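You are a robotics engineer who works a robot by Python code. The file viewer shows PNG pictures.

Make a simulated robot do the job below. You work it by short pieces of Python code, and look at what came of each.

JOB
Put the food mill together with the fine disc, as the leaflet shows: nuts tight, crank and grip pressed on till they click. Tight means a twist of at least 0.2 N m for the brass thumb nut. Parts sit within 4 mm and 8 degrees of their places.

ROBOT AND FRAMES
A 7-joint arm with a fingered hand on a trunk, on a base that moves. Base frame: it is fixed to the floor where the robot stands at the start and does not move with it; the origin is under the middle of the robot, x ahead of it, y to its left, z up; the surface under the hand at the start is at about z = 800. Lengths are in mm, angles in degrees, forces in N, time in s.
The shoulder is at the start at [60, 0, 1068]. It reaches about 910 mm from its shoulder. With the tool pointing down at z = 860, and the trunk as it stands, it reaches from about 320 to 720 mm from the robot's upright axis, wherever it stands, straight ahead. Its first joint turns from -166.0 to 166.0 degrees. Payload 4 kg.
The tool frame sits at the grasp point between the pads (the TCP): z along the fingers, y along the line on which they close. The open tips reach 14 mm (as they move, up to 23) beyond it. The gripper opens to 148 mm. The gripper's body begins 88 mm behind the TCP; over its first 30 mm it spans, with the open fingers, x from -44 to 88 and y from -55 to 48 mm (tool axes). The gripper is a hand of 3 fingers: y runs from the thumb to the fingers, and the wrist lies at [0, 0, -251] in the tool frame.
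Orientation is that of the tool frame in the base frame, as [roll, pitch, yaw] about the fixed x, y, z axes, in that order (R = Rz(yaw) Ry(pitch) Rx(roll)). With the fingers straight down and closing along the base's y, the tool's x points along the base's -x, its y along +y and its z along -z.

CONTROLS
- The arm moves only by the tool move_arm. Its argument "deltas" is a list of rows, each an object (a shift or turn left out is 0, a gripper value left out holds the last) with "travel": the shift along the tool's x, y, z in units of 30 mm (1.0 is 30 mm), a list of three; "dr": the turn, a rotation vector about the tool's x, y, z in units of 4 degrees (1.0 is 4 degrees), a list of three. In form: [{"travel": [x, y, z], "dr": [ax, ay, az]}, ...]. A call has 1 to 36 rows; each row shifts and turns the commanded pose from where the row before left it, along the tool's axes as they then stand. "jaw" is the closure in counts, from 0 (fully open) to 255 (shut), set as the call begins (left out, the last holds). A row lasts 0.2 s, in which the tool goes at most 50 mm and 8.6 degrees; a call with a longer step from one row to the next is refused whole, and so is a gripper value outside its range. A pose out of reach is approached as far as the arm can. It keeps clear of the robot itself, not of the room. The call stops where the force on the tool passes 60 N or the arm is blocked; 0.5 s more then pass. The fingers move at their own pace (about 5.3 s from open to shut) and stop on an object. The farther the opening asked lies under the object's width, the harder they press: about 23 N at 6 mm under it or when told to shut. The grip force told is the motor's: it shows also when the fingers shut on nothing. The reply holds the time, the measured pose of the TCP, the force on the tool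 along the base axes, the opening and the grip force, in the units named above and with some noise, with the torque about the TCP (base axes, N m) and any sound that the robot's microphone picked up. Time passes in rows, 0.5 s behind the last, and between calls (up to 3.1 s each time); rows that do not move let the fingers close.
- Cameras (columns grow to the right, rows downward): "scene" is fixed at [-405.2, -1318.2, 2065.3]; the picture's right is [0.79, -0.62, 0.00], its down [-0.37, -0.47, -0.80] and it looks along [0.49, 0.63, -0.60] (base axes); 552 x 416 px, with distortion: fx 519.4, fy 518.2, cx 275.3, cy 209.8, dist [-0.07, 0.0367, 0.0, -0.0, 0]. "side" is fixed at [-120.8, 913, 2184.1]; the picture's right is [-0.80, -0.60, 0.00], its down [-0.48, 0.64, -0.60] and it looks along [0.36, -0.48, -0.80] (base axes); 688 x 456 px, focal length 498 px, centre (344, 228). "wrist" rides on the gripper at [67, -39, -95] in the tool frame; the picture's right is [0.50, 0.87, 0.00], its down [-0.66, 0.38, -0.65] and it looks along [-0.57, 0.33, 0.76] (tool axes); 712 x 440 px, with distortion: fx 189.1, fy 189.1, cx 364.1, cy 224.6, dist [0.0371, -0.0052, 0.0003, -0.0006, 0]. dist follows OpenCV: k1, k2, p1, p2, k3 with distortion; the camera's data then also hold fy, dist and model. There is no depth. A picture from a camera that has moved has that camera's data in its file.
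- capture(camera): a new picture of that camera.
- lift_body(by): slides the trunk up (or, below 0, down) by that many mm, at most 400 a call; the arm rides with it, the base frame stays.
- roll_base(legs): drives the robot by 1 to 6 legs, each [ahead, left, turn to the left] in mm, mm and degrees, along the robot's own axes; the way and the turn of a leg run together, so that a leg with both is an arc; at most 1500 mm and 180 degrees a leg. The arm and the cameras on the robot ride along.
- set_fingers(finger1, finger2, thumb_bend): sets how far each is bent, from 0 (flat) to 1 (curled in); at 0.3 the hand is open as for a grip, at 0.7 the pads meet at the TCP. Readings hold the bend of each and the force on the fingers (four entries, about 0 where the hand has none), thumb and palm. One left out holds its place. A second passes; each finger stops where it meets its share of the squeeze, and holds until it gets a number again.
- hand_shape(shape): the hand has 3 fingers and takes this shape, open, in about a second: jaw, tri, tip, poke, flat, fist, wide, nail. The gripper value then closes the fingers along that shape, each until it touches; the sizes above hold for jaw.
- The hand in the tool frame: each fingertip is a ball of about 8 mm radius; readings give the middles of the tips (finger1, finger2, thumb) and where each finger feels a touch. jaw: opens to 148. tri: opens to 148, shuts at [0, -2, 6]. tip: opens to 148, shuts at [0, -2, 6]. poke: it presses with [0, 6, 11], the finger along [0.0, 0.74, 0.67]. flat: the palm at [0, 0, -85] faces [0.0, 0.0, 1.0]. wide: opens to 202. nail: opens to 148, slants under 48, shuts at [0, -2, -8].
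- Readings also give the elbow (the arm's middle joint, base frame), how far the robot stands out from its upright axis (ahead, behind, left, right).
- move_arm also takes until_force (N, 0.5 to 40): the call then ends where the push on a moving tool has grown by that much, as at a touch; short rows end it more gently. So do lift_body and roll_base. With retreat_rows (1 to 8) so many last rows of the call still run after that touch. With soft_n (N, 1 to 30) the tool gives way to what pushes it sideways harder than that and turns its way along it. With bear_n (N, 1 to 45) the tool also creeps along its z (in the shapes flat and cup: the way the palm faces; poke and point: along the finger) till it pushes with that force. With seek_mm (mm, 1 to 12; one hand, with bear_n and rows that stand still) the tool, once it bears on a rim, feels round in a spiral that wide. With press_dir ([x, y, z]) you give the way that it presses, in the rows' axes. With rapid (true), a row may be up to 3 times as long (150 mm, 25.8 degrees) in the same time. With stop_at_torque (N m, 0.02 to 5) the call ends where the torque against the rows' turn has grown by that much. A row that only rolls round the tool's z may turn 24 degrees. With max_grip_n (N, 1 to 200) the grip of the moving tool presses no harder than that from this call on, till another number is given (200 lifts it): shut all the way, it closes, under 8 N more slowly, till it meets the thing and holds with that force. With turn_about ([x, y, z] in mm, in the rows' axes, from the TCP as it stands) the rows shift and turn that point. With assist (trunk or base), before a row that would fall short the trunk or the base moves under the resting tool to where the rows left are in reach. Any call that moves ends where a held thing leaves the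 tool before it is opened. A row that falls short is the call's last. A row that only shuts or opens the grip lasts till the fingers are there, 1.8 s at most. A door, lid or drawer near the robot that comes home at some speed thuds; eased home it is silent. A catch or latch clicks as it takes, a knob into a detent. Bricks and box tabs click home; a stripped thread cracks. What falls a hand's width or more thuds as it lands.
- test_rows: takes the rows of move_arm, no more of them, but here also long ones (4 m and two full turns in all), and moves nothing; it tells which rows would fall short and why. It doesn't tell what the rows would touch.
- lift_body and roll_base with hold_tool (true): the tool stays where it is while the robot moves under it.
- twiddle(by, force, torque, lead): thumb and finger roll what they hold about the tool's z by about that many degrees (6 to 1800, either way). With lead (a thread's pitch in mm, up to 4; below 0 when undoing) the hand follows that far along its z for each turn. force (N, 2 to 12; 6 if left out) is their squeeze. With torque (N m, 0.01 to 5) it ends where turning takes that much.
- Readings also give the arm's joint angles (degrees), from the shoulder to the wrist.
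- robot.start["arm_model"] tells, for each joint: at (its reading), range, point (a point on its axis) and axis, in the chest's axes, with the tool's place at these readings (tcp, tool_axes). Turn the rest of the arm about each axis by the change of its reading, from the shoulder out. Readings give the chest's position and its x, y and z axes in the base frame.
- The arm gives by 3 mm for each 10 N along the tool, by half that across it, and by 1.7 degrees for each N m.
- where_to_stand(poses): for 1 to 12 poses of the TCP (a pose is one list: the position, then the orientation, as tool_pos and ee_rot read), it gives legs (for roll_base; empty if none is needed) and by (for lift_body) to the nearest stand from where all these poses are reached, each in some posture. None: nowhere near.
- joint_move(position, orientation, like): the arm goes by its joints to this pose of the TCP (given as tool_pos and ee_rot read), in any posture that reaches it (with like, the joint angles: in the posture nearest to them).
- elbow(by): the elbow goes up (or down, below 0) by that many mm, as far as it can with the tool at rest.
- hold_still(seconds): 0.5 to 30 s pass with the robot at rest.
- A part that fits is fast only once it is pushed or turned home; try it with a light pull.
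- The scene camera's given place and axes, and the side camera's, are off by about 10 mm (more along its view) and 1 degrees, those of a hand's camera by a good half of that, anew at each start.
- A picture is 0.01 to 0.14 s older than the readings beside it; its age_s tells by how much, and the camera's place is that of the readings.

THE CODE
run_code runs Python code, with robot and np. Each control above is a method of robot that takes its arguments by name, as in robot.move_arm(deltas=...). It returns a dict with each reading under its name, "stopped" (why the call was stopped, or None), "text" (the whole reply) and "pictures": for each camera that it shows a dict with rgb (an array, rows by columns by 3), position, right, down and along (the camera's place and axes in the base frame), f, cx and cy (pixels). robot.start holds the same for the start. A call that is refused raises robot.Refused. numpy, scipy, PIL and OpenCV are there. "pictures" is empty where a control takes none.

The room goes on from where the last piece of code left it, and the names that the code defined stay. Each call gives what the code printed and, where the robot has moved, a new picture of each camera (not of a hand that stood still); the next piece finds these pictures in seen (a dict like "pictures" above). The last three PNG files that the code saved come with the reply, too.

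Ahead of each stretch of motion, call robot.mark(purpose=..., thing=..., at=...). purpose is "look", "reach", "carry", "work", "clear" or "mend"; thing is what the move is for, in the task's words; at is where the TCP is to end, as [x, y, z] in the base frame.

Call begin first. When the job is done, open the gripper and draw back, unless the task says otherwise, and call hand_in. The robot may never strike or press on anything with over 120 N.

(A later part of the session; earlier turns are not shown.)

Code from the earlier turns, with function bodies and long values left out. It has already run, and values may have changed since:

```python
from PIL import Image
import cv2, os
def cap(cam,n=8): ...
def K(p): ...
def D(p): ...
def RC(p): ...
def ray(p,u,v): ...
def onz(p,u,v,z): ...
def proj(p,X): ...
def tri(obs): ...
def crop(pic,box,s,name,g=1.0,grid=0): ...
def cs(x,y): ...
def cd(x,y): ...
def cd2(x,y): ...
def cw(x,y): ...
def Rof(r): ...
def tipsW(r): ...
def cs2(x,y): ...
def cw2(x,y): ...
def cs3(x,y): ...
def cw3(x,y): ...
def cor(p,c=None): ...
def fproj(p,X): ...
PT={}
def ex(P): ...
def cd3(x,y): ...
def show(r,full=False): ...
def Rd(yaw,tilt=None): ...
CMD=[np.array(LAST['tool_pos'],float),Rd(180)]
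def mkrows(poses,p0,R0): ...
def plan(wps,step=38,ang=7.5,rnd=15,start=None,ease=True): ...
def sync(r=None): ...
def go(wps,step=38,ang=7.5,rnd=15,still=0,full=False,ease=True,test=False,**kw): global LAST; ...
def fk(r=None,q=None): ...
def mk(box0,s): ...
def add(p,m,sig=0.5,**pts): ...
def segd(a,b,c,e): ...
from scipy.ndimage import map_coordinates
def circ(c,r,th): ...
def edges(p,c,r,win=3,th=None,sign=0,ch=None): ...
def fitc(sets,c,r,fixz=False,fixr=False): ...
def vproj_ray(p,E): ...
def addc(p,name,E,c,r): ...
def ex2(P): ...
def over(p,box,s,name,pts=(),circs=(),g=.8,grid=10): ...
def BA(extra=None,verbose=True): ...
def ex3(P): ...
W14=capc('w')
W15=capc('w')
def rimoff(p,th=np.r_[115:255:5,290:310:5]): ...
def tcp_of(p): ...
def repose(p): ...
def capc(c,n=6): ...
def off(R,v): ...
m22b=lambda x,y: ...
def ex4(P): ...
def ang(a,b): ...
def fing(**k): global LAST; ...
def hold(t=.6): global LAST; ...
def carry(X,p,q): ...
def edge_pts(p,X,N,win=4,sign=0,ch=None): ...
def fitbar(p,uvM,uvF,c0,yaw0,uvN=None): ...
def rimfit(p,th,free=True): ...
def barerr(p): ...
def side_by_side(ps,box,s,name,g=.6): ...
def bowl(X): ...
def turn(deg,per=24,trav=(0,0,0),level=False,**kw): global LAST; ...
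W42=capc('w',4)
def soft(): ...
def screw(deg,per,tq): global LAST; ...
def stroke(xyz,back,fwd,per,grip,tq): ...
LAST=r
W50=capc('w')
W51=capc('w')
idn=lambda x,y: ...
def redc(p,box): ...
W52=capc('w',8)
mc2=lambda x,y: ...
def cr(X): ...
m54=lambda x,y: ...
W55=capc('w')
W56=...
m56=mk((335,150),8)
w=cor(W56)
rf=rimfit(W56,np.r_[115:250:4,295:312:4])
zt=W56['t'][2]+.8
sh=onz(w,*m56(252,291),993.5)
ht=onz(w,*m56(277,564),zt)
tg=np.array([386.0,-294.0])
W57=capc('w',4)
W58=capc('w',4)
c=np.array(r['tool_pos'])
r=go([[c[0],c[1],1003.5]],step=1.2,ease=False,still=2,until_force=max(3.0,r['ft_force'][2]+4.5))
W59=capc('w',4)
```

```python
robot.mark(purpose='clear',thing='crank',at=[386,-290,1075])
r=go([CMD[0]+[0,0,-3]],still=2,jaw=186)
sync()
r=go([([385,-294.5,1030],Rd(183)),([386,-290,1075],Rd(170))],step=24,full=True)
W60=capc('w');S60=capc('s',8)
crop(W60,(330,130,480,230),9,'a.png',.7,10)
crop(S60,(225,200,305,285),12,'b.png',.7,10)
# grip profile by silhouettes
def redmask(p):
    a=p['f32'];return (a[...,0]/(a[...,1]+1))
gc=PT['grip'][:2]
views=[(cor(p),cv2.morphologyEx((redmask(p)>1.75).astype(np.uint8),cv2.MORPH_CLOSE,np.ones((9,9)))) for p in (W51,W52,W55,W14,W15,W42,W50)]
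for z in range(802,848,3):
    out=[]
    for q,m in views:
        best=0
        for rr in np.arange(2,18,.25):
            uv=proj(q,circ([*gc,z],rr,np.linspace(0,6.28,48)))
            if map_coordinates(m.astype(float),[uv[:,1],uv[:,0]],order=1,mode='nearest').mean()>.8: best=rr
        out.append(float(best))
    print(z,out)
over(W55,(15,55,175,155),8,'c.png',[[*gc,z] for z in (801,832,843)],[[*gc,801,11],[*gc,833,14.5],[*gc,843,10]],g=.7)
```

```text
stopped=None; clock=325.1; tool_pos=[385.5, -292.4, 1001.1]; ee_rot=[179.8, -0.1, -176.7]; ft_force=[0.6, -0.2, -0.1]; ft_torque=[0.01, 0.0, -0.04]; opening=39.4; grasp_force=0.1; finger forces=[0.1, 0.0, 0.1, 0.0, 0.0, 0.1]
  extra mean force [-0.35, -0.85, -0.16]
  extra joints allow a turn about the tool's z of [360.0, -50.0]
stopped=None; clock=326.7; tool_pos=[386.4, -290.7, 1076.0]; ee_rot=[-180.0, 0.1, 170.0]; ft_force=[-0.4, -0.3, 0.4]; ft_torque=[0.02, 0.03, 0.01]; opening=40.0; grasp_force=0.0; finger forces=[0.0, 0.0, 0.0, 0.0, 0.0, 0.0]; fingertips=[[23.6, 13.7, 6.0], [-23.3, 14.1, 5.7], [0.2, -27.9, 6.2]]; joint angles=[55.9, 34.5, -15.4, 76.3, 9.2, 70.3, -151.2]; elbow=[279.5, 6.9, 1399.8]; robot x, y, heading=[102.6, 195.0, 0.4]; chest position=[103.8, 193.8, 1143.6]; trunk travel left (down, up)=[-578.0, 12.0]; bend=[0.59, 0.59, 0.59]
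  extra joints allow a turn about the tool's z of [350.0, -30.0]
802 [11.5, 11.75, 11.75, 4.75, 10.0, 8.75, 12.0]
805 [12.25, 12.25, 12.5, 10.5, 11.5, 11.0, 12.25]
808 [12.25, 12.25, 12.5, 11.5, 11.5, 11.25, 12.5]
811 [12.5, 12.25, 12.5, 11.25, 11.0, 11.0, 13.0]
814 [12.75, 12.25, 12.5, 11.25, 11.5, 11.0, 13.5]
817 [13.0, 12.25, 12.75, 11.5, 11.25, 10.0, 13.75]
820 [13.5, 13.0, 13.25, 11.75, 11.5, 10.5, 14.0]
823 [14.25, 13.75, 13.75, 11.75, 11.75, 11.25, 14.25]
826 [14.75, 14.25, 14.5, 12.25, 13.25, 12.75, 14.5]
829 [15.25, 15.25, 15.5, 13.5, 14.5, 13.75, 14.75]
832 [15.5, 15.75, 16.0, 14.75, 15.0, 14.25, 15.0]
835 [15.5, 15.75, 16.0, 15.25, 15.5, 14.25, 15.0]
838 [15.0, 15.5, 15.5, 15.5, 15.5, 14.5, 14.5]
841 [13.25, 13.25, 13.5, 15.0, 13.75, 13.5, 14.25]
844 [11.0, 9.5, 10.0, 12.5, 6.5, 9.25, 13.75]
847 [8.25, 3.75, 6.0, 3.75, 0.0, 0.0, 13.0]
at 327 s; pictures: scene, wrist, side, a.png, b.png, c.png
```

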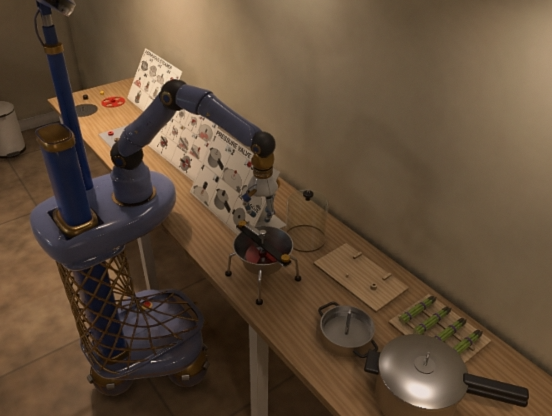

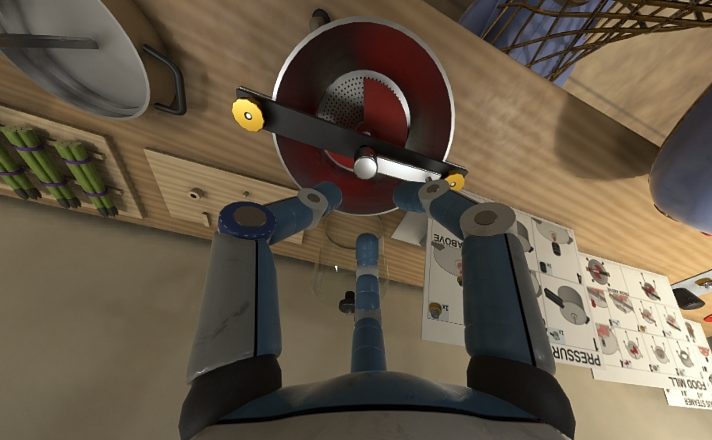

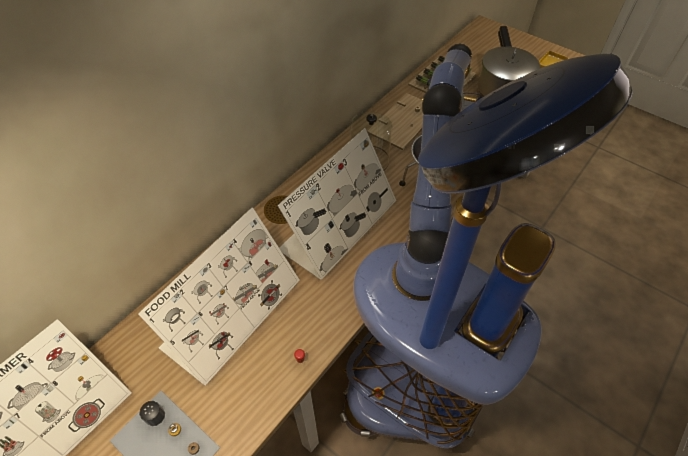

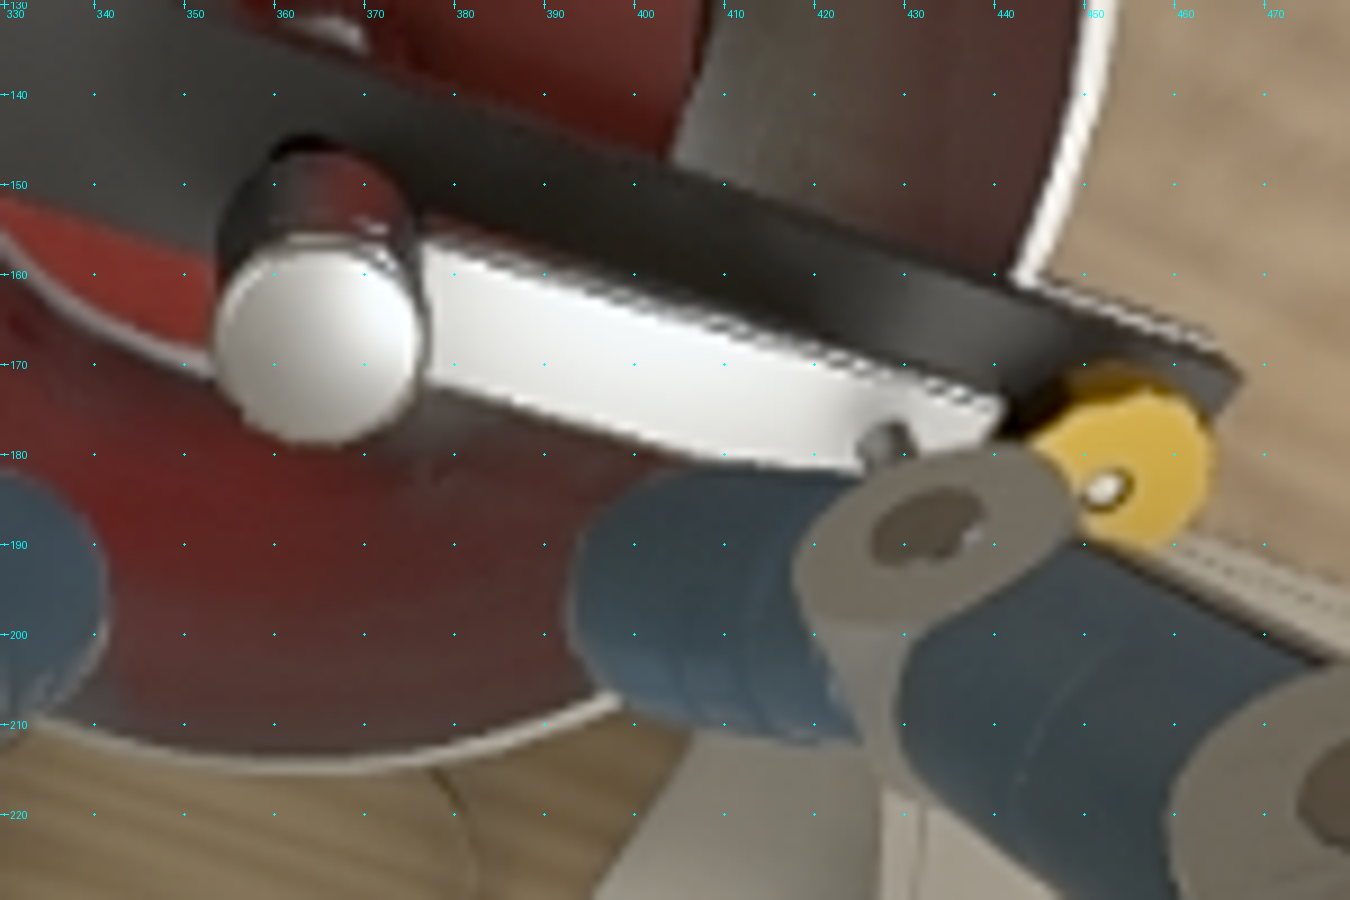

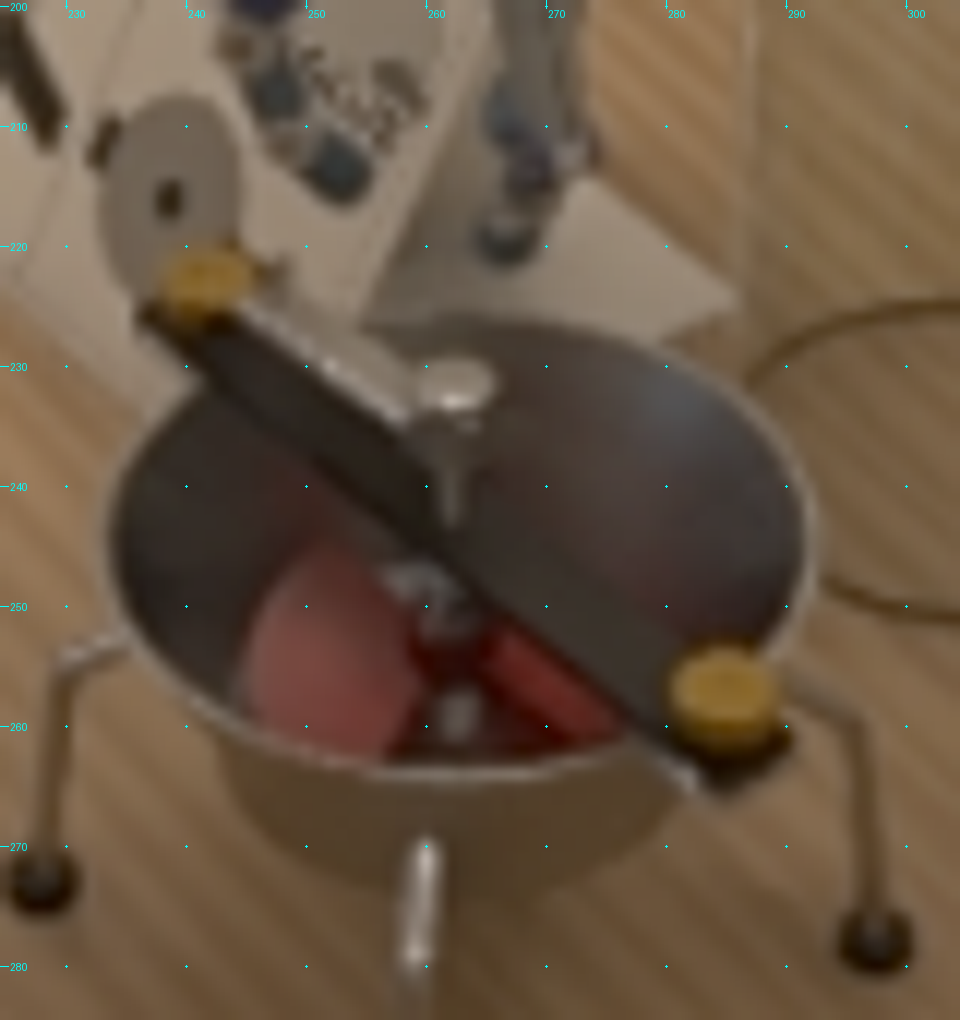

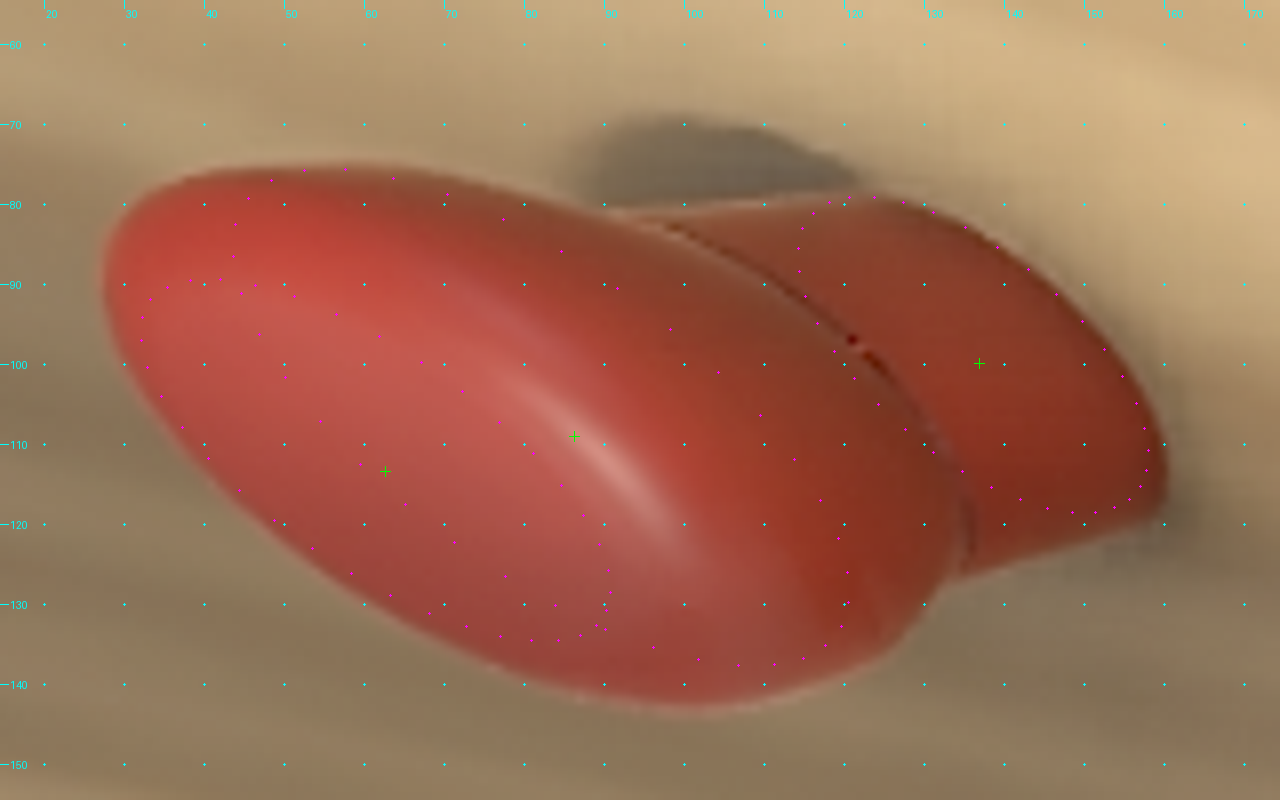

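```python
print(PT); print(CMD)
W61=capc('w',4)
print(W61['t'],W61['Rt'])
crop(W61,(330,130,470,230),7,'a.png')
```

```text
{'blk': array([ 457.36, 1469.52,  810.47]), 'boardNL': array([ 564.22, -356.17,  811.38]), 'boardNR': array([ 572.64, -653.87,  810.47]), 'brL': array([ 709.82, -385.67,  830.61]), 'brM': array([ 712.29, -497.83,  830.66]), 'brR': array([ 714.82, -609.99,  830.7 ]), 'footFL': array([ 467.61, -206.95,  804.22]), 'footFR': array([ 472.03, -379.14,  804.08]), 'footNL': array([ 295.06, -212.83,  804.15]), 'footNR': array([ 300.46, -385.34,  804.11]), 'grip': array([329.41, 540.28, 836.34]), 'hub': array([ 637.7 , -578.77,  847.23]), 'knob': array([ 636.58, -232.11, 1011.68]), 'nut1': array([ 599.31, -382.3 ,  826.38]), 'nut2': array([ 629.24, -430.65,  826.4 ]), 'plate': array([ 385.83, 1323.4 ,  805.85]), 'pvBL': array([446.  , 296.51, 805.09]), 'pvBR': array([ 440.  , -123.13,  805.11]), 'pvTR': array([ 590.92, -125.07, 1064.92]), 'pvbr': array([540.11, -48.83, 978.19]), 'pvdot': array([473.82, -30.2 , 860.21]), 'pvk': array([491.42, 100.86, 889.58]), 'pvred': array([ 569.99,   32.44, 1028.37]), 'shafttop': array([ 637.72, -578.91,  924.65]), 'spring': array([ 667.52, -495.26,  842.69]), 'springb': array([ 666.69, -496.51,  812.87]), 'studL': array([ 380.46, -183.78,  950.32]), 'studLtop': array([ 380.46, -183.72,  971.76]), 'studR': array([ 387.53, -408.06,  950.36]), 'studRtop': array([ 387.48, -408.05,  971.63]), 'yel': array([ 558.4 , 1471.19,  809.09]), 'dhub': array([728.82, -51.94, 820.72]), 'pvfoot': array([ 632.15, -125.88,  805.17]), 'earLa': array([ 363.9 , -169.23,  950.33]), 'earRa': array([ 372.57, -423.77,  950.33]), 'earRb': array([ 403.14, -422.85,  950.32]), 'hub2': array([ 384.14, -294.51,  900.68]), 'tipA': array([ 584.43, -597.92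,  816.64]), 'tipB': array([ 636.55, -520.6 ,  841.3 ]), 'tipC': array([ 639.06, -635.43,  840.46]), 'tipD': array([ 693.31, -558.47,  817.07]), 'sock': array([ 638.89, -578.45,  829.88]), 'peg': array([ 607.03, -484.25,  826.3 ]), 'chub': array([347.54, 702.91, 824.01]), 'fmBL': array([487.92, 761.04, 807.18]), 'fmBR': array([502.78, 341.24, 804.97]), 'matA': array([338.39, 848.23, 804.92]), 'matB': array([577.09, 845.32, 805.36]), 'armE1': array([379.01, 780.61, 807.64]), 'armE2': array([362.66, 784.42, 805.57]), 'armN': array([341.16, 714.  , 811.37]), 'cpin': array([368.09, 771.97, 824.84])}
[array([ 386., -290., 1075.]), array([[-0.98,  0.17,  0.  ],
       [ 0.17,  0.98,  0.  ],
       [ 0.  ,  0.  , -1.  ]])]
[ 386.4 -290.7 1076. ] [[-0.98  0.17  0.  ]
 [ 0.17  0.98 -0.  ]
 [-0.   -0.   -1.  ]]
at 327 s; pictures: a.png
```

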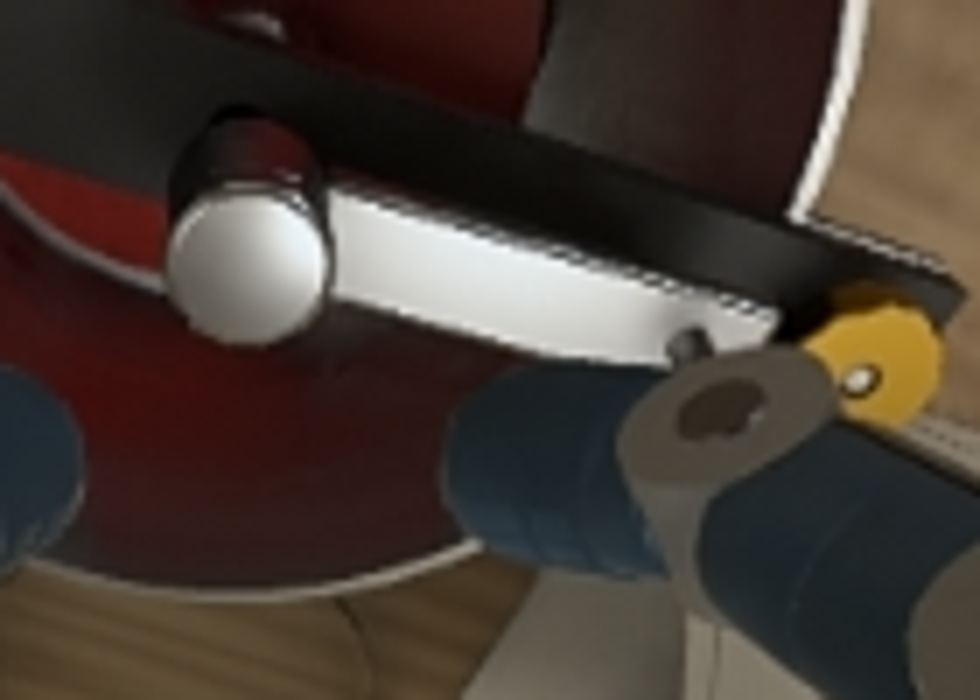

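```python
m=mk((330,130),7); q=cor(W61)
print('hub',onz(q,*m(247,268),1001)); print('pinbase',onz(q,*m(688,347),989)); print('nut',onz(q,*m(860,381),972))
print('arm corners',onz(q,*m(780,316),989),onz(q,*m(333,197),989),onz(q,*m(333,297),989),onz(q,*m(560,358),989))
S61=capc('s',6);D61=capc('d',6)
for p,n in((S61,'a.png'),(D61,'b.png')):
    u=proj(cor(p),[329.4,540.3,825]); print(u)
    b=(int(u[0])-25,int(u[1])-25,int(u[0])+25,int(u[1])+25)
    over(p,b,14,n,pts=[[329.4,540.3,835],[329.4,540.3,801]])
go([([386,-225,1078],Rd(170)),([452,30,1092],Rd(170)),([445,370,1092],Rd(170)),([329.4,540.3,960],Rd(170)),[329.4,540.3,875]],test=True)
show(LAST,True)
Image.fromarray(W61['rgb']).save('c.png')
```

```text
hub [ 385.03 -292.16 1001.  ]
pinbase [ 379.05 -222.23  989.  ]
nut [ 380.92 -182.3   972.  ]
arm corners [ 370.02 -212.09  989.  ] [ 376.08 -282.39  989.  ] [ 389.98 -276.55  989.  ] [ 387.31 -239.72  989.  ]
[137.73 171.99]
[299.26 355.33]
28 every row is in reach
fingertips at the last pose, as now bent (base frame): [[307.0, 556.0, 868.0], [354.0, 548.0, 868.0], [324.0, 511.0, 868.0]]
stopped=None; clock=326.7; tool_pos=[386.4, -290.7, 1076.0]; ee_rot=[-180.0, 0.1, 170.0]; ft_force=[-0.4, -0.3, 0.4]; ft_torque=[0.02, 0.03, 0.01]; opening=40.0; grasp_force=0.0; finger forces=[0.0, 0.0, 0.0, 0.0, 0.0, 0.0]; fingertips=[[23.6, 13.7, 6.0], [-23.3, 14.1, 5.7], [0.2, -27.9, 6.2]]; joint angles=[55.9, 34.5, -15.4, 76.3, 9.2, 70.3, -151.2]; elbow=[279.5, 6.9, 1399.8]; robot x, y, heading=[102.6, 195.0, 0.4]; chest position=[103.8, 193.8, 1143.6]; trunk travel left (down, up)=[-578.0, 12.0]; bend=[0.59, 0.59, 0.59]
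  extra joints allow a turn about the tool's z of [350.0, -30.0]
at 327 s; pictures: scene, wrist, side, a.png, b.png, c.png
```

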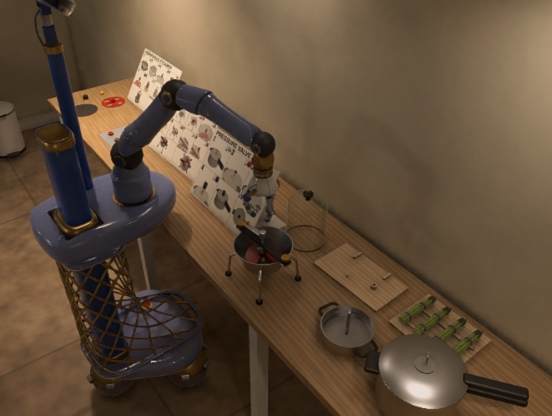

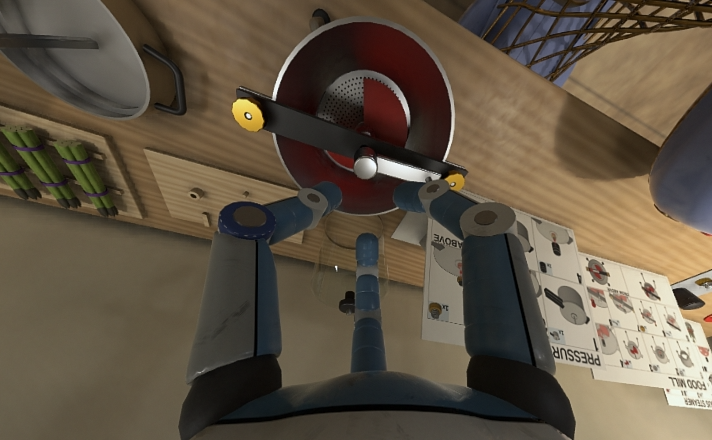

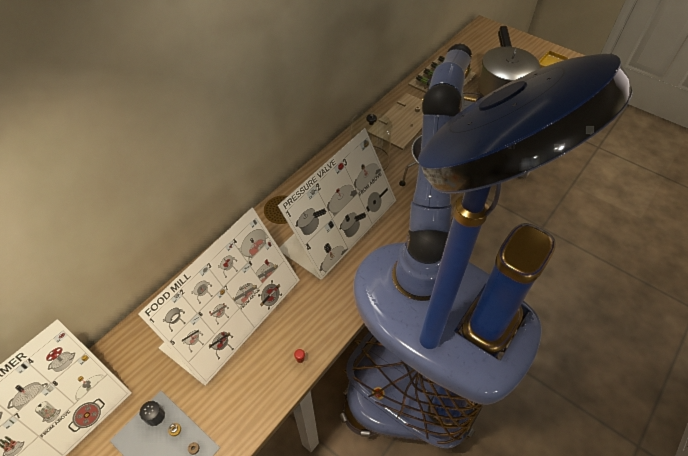

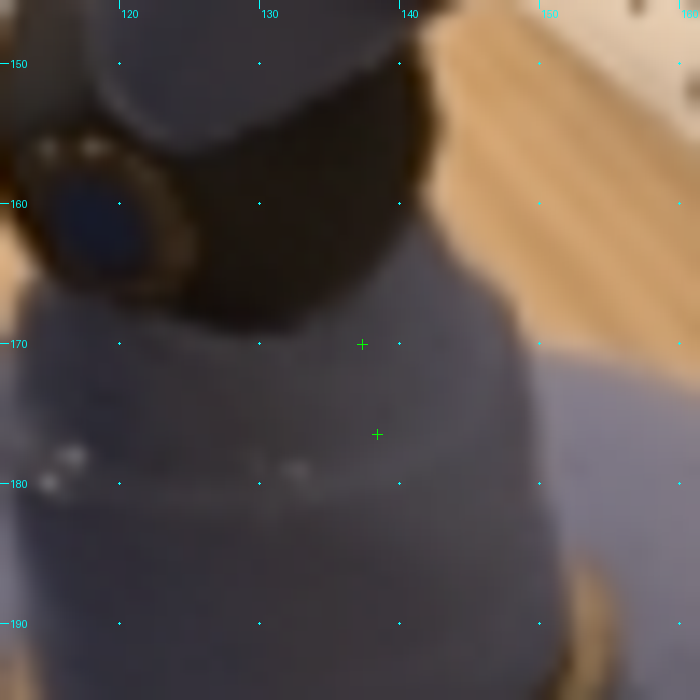

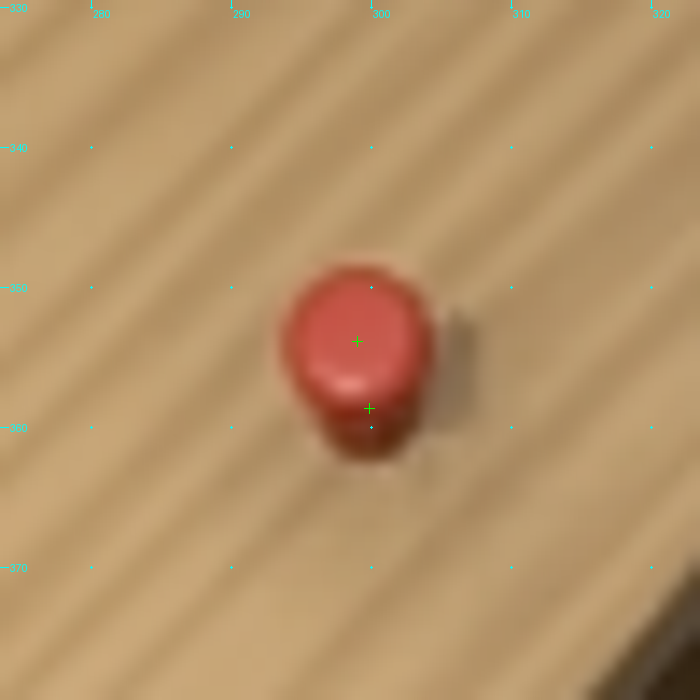

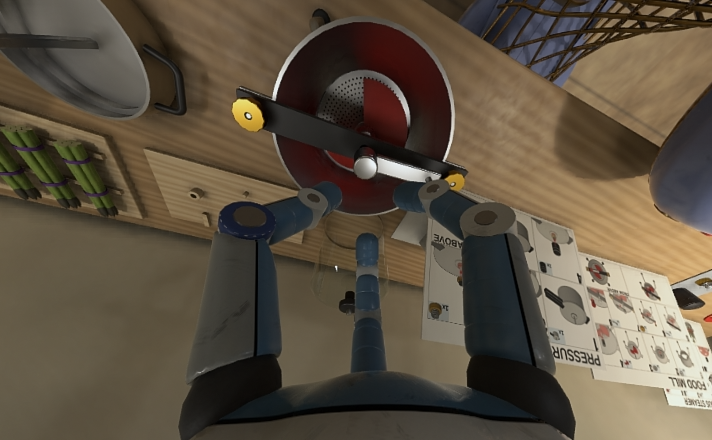

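```python
robot.mark(purpose='reach',thing='grip',at=[329.4,540.3,842])
go([([452,30,1085],Rd(165)),([445,370,1075],Rd(160)),([329.4,540.3,965],Rd(160)),[329.4,540.3,874]],rnd=30,jaw=182,full=True)
W62=capc('w',4)
over(W62,(310,140,430,250),9,'a.png',pts=[[329.4,540.3,843]],circs=[[329.4,540.3,835,15.3],[329.4,540.3,801,11.5]])
```

```text
stopped=None; clock=332.6; tool_pos=[330.6, 539.9, 874.0]; ee_rot=[-179.7, 0.0, 160.4]; ft_force=[0.2, -0.3, -0.3]; ft_torque=[-0.02, 0.03, 0.03]; opening=42.0; grasp_force=0.1; finger forces=[0.1, 0.1, 0.0, 0.0, 0.1, 0.1]; fingertips=[[25.2, 15.2, 5.3], [-25.4, 14.4, 5.8], [0.4, -29.1, 6.0]]; joint angles=[-43.2, 36.0, 24.1, 121.9, -30.6, 28.2, 20.8]; elbow=[314.6, 360.8, 1397.0]; robot x, y, heading=[102.5, 195.0, 0.4]; chest position=[103.8, 194.1, 1143.6]; trunk travel left (down, up)=[-578.0, 12.0]; bend=[0.59, 0.59, 0.59]
  extra joints allow a turn about the tool's z of [230.0, -220.0]
at 333 s; pictures: scene, wrist, side, a.png
```

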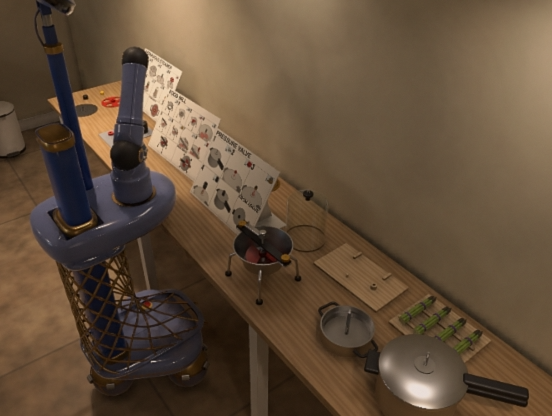

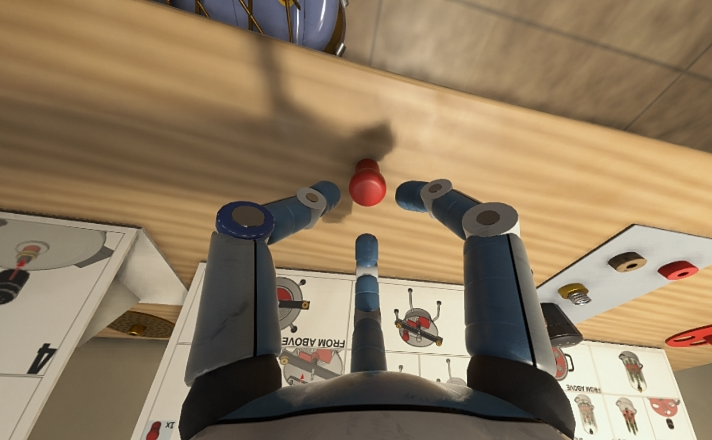

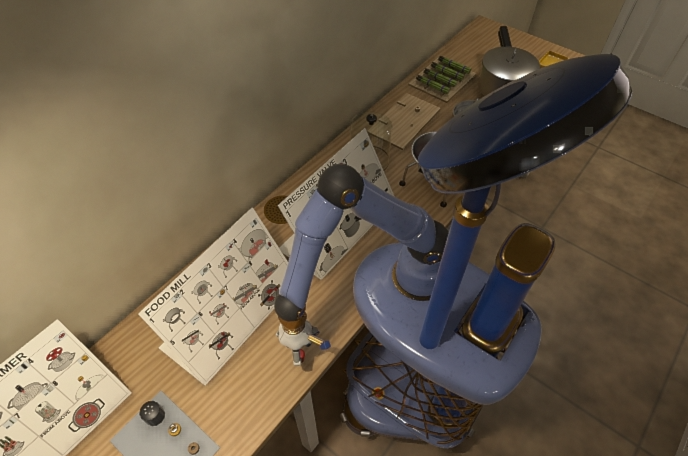

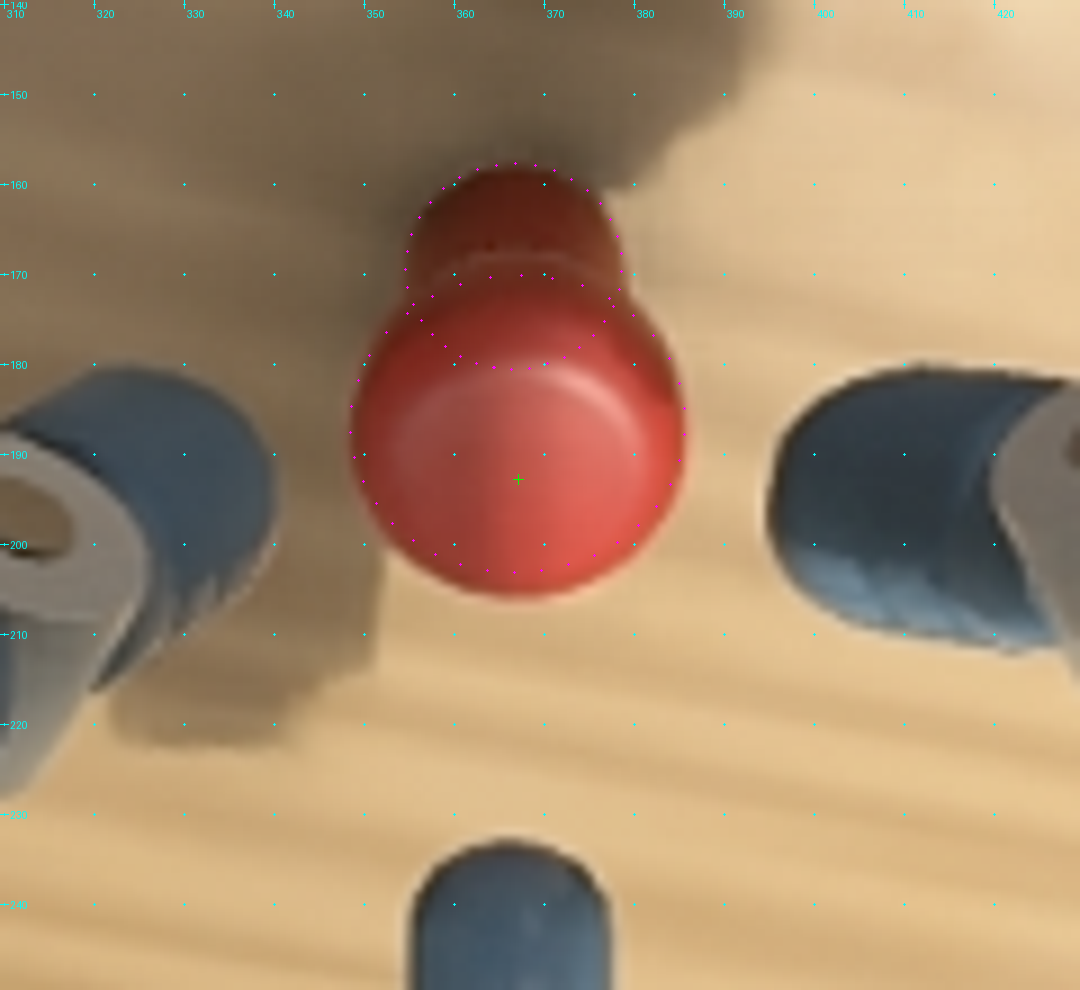

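```python
robot.mark(purpose='reach',thing='grip',at=[329.4,540.3,823.5])
r=go([[329.4,540.3,823.5]],step=14,rnd=0)
if np.linalg.norm(np.array(r['tool_pos'][:2])-[329.4,540.3])<2.2 and abs(r['ft_force'][2])<1.5:
    go([],still=4,jaw=255,max_grip_n=6,full=True)
W63=capc('w',4)
over(W63,(310,160,430,270),9,'a.png',pts=[[329.4,540.3,843]],circs=[[329.4,540.3,835,15.3],[329.4,540.3,801,11.5]])
```

```text
stopped=None; clock=334.3; tool_pos=[327.9, 538.6, 821.5]; ee_rot=[-179.8, 0.0, 160.4]; ft_force=[0.2, -0.3, -0.6]; ft_torque=[-0.01, 0.02, 0.0]; opening=42.0; grasp_force=0.1; finger forces=[0.0, 0.0, 0.1, 0.1, 0.0, 0.0]
  extra joints allow a turn about the tool's z of [230.0, -230.0]
at 334 s; pictures: scene, wrist, side, a.png
```

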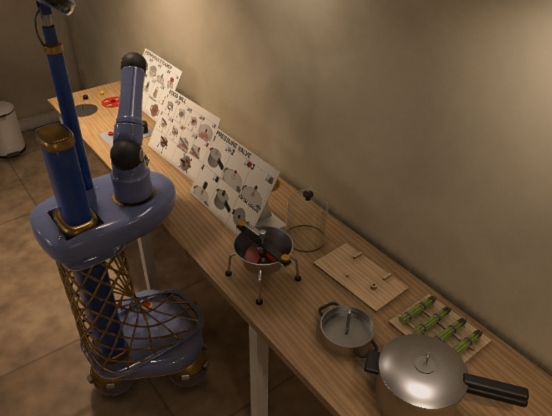

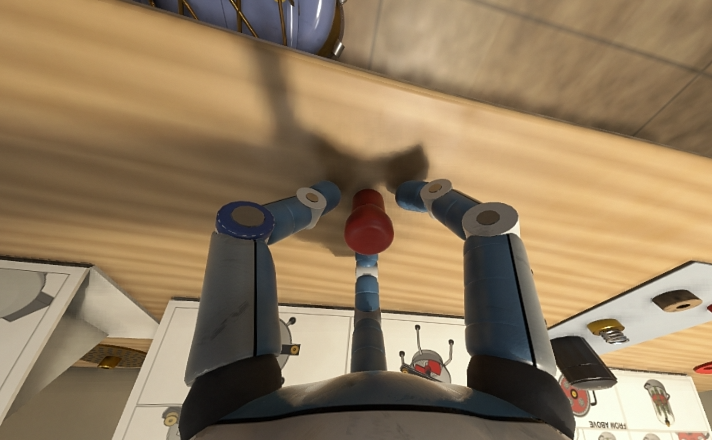

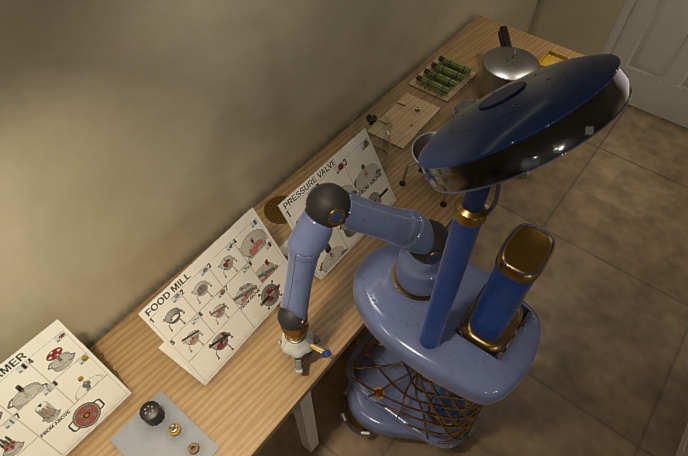

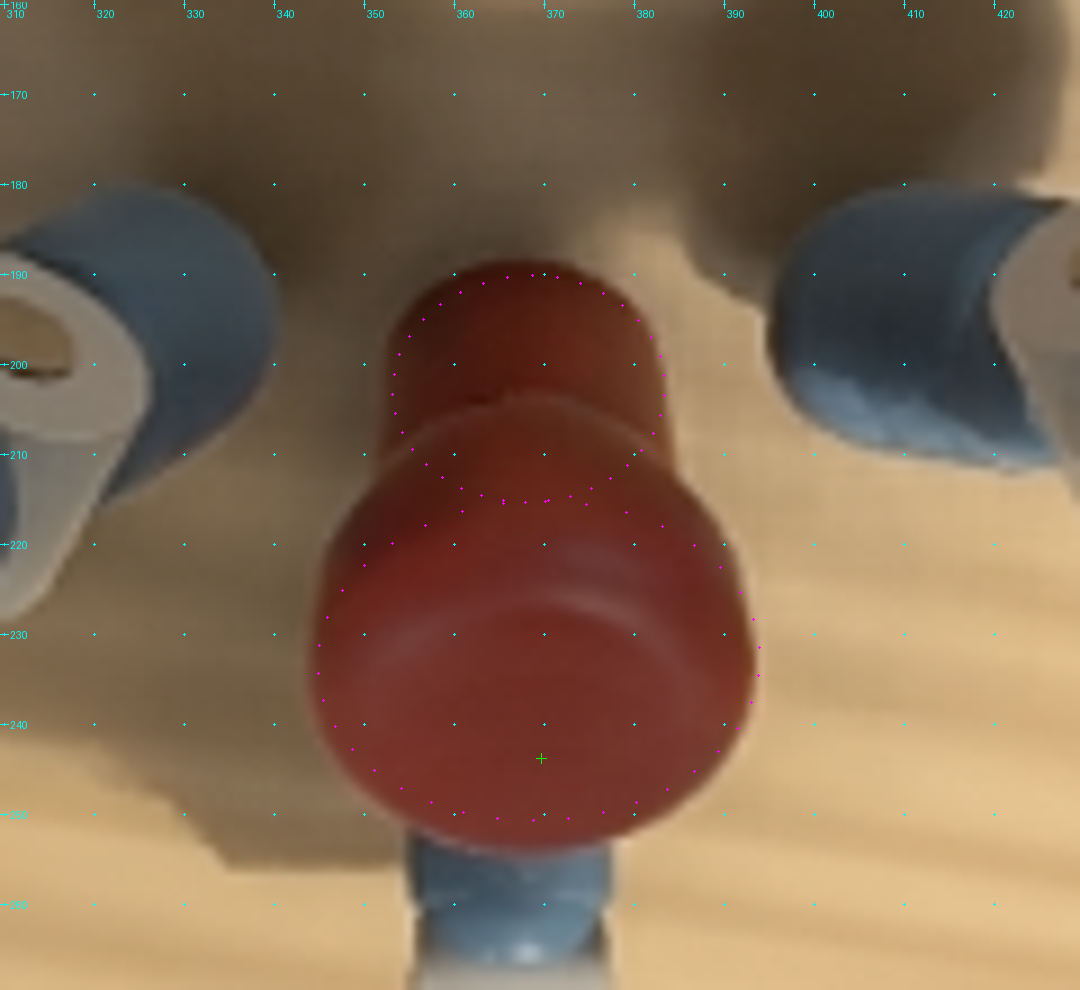

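```python
r=go([],still=4,jaw=255,max_grip_n=6,full=True)
if 15<r['opening']<32: go([],still=2,jaw=255,max_grip_n=16,full=True)
W64=capc('w',4)
t=W64['t']
over(W64,(310,160,430,270),9,'a.png',pts=[[t[0],t[1],843]],circs=[[t[0],t[1],835,15.3],[t[0],t[1],801,11.5]])
```

```text
stopped=None; clock=336.2; tool_pos=[328.3, 538.9, 821.5]; ee_rot=[-179.8, 0.0, 160.4]; ft_force=[-0.3, -0.1, -0.4]; ft_torque=[0.02, 0.01, 0.01]; opening=18.1; grasp_force=4.5; finger forces=[3.7, 3.6, 0.0, 0.0, 3.5, 0.1]; fingertips=[[15.7, 8.8, 6.1], [-14.9, 7.7, 5.5], [0.2, -16.2, 6.6]]; joint angles=[-48.8, 43.2, 17.5, 120.8, -35.1, 21.1, 25.1]; elbow=[323.6, 394.8, 1365.5]; robot x, y, heading=[102.5, 195.0, 0.4]; chest position=[103.8, 194.1, 1143.6]; trunk travel left (down, up)=[-578.0, 12.0]; bend=[0.64, 0.65, 0.65]
  extra mean force [-0.06, -0.04, 0.07]
  extra touch [[10.7, 6.3, 4.7], [-9.0, 6.1, 6.0], [1.9, -10.3, 5.3]]
  extra joints allow a turn about the tool's z of [230.0, -230.0]
stopped=None; clock=337.0; tool_pos=[328.3, 538.9, 821.5]; ee_rot=[-179.8, 0.0, 160.4]; ft_force=[-0.1, -0.3, -0.5]; ft_torque=[-0.03, 0.02, 0.02]; opening=19.0; grasp_force=11.3; finger forces=[9.9, 9.1, 0.0, 0.0, 9.3, 0.0]; fingertips=[[15.0, 9.0, 5.7], [-14.2, 7.7, 6.5], [0.3, -15.4, 4.5]]; joint angles=[-48.8, 43.2, 17.5, 120.8, -35.1, 21.1, 25.1]; elbow=[323.6, 394.8, 1365.5]; robot x, y, heading=[102.5, 195.0, 0.4]; chest position=[103.8, 194.1, 1143.6]; trunk travel left (down, up)=[-578.0, 12.0]; bend=[0.65, 0.66, 0.65]
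  extra mean force [0.17, -0.22, -0.02]
  extra touch [[11.3, 6.2, 4.3], [-8.4, 7.2, 4.9], [1.1, -10.0, 4.9]]
  extra joints allow a turn about the tool's z of [230.0, -230.0]
at 337 s; pictures: scene, wrist, side, a.png
```

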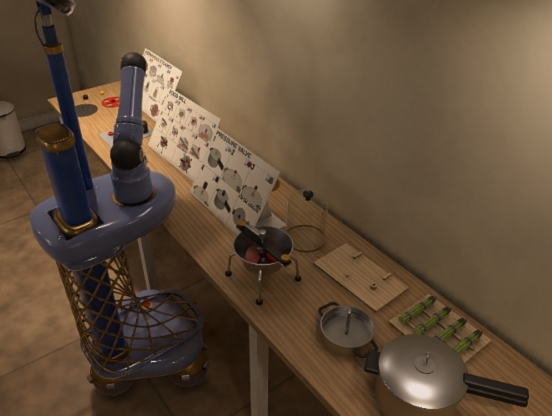

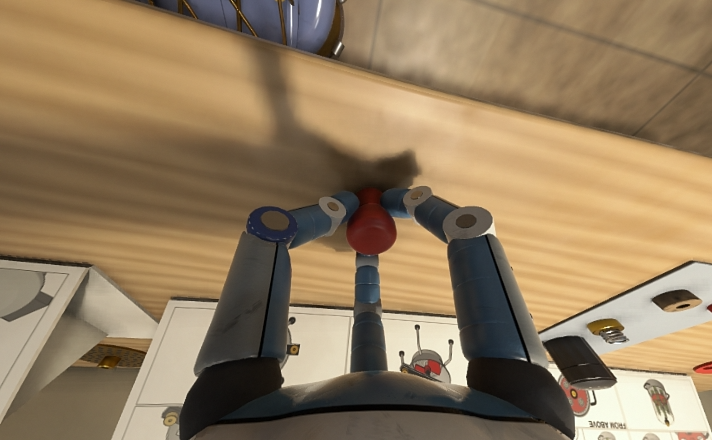

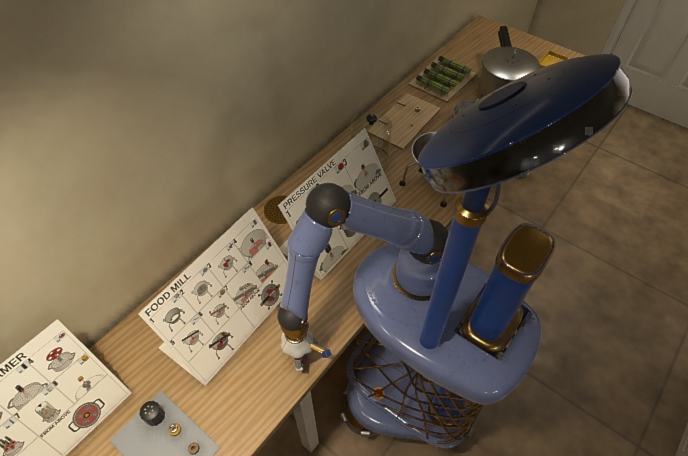

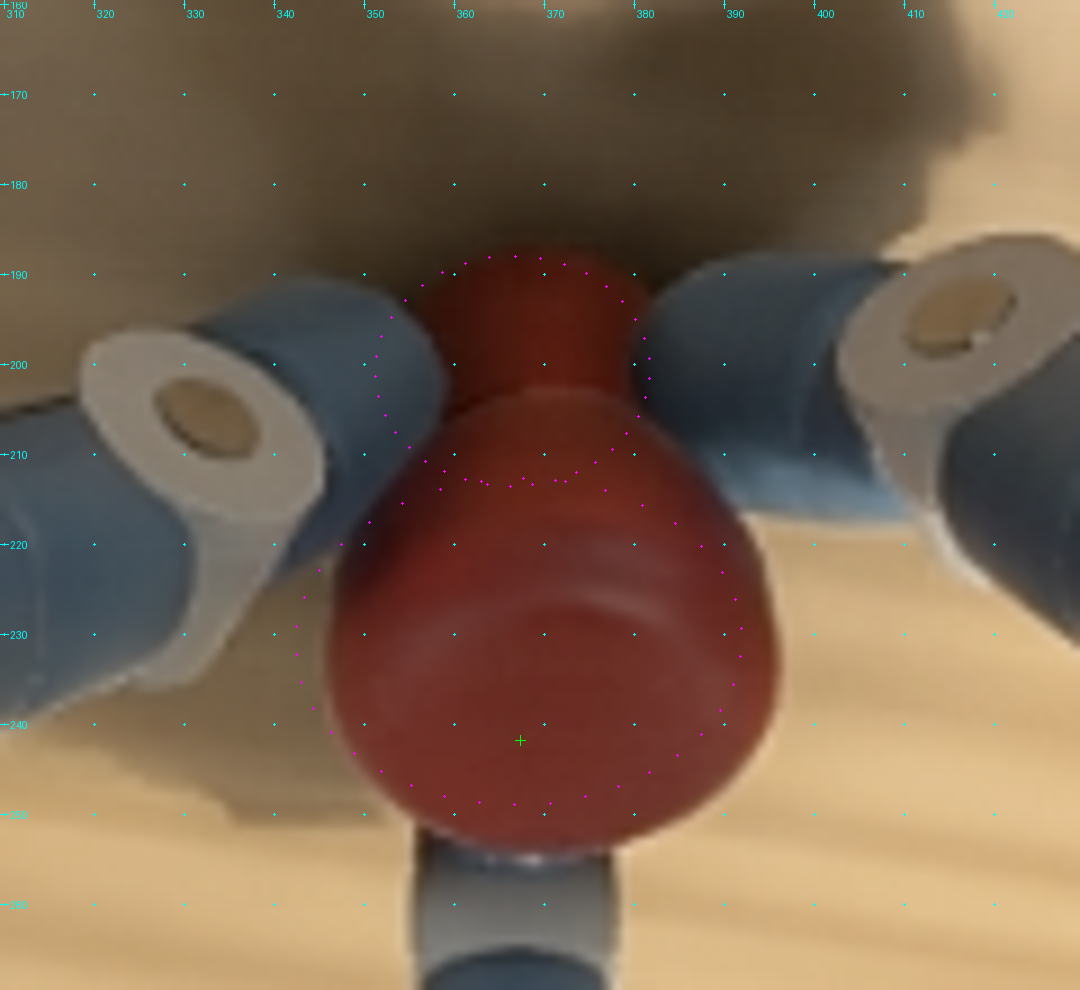

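```python
robot.mark(purpose='carry',thing='grip',at=[380.7,-222.7,1027])
wp=[[329.4,540.3,965],[445,370,1078],[452,30,1085],[385,-205,1078],[380.7,-222.7,1057]]
go(wp,rnd=28,test=True)
go(wp,rnd=28,full=True)
W65=capc('w',6)
side_by_side([W64,W65],(335,155,405,265),9,'a.png',.75)
over(W65,(260,120,460,260),6,'b.png',pts=[[380,-221,989],[380,-221,1006],[385,-292.5,1001],[381,-182.5,972]])
```

```text
28 every row is in reach
fingertips at the last pose, as now bent (base frame): [[369.0, -210.0, 1052.0], [397.0, -221.0, 1051.0], [376.0, -238.0, 1052.0]]
stopped=None; clock=343.2; tool_pos=[382.4, -223.5, 1055.9]; ee_rot=[-179.9, 0.0, 160.4]; ft_force=[0.5, 1.6, 0.9]; ft_torque=[-0.01, 0.01, -0.05]; opening=19.7; grasp_force=10.8; finger forces=[12.2, 10.0, 0.1, 0.0, 9.5, 0.0]; fingertips=[[15.0, 9.0, 5.7], [-14.1, 8.1, 5.6], [0.3, -15.4, 4.5]]; joint angles=[50.0, 25.0, -16.9, 95.3, 8.0, 60.8, -139.2]; elbow=[267.4, 52.3, 1433.1]; robot x, y, heading=[102.5, 195.0, 0.4]; chest position=[103.8, 193.8, 1143.3]; trunk travel left (down, up)=[-578.0, 12.0]; bend=[0.65, 0.66, 0.65]
  extra touch [[11.8, 5.7, 5.2], [-9.7, 7.5, 4.6], [0.7, -10.4, 5.8]]
  extra joints allow a turn about the tool's z of [350.0, -40.0]
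at 343 s; pictures: scene, wrist, side, a.png, b.png
```

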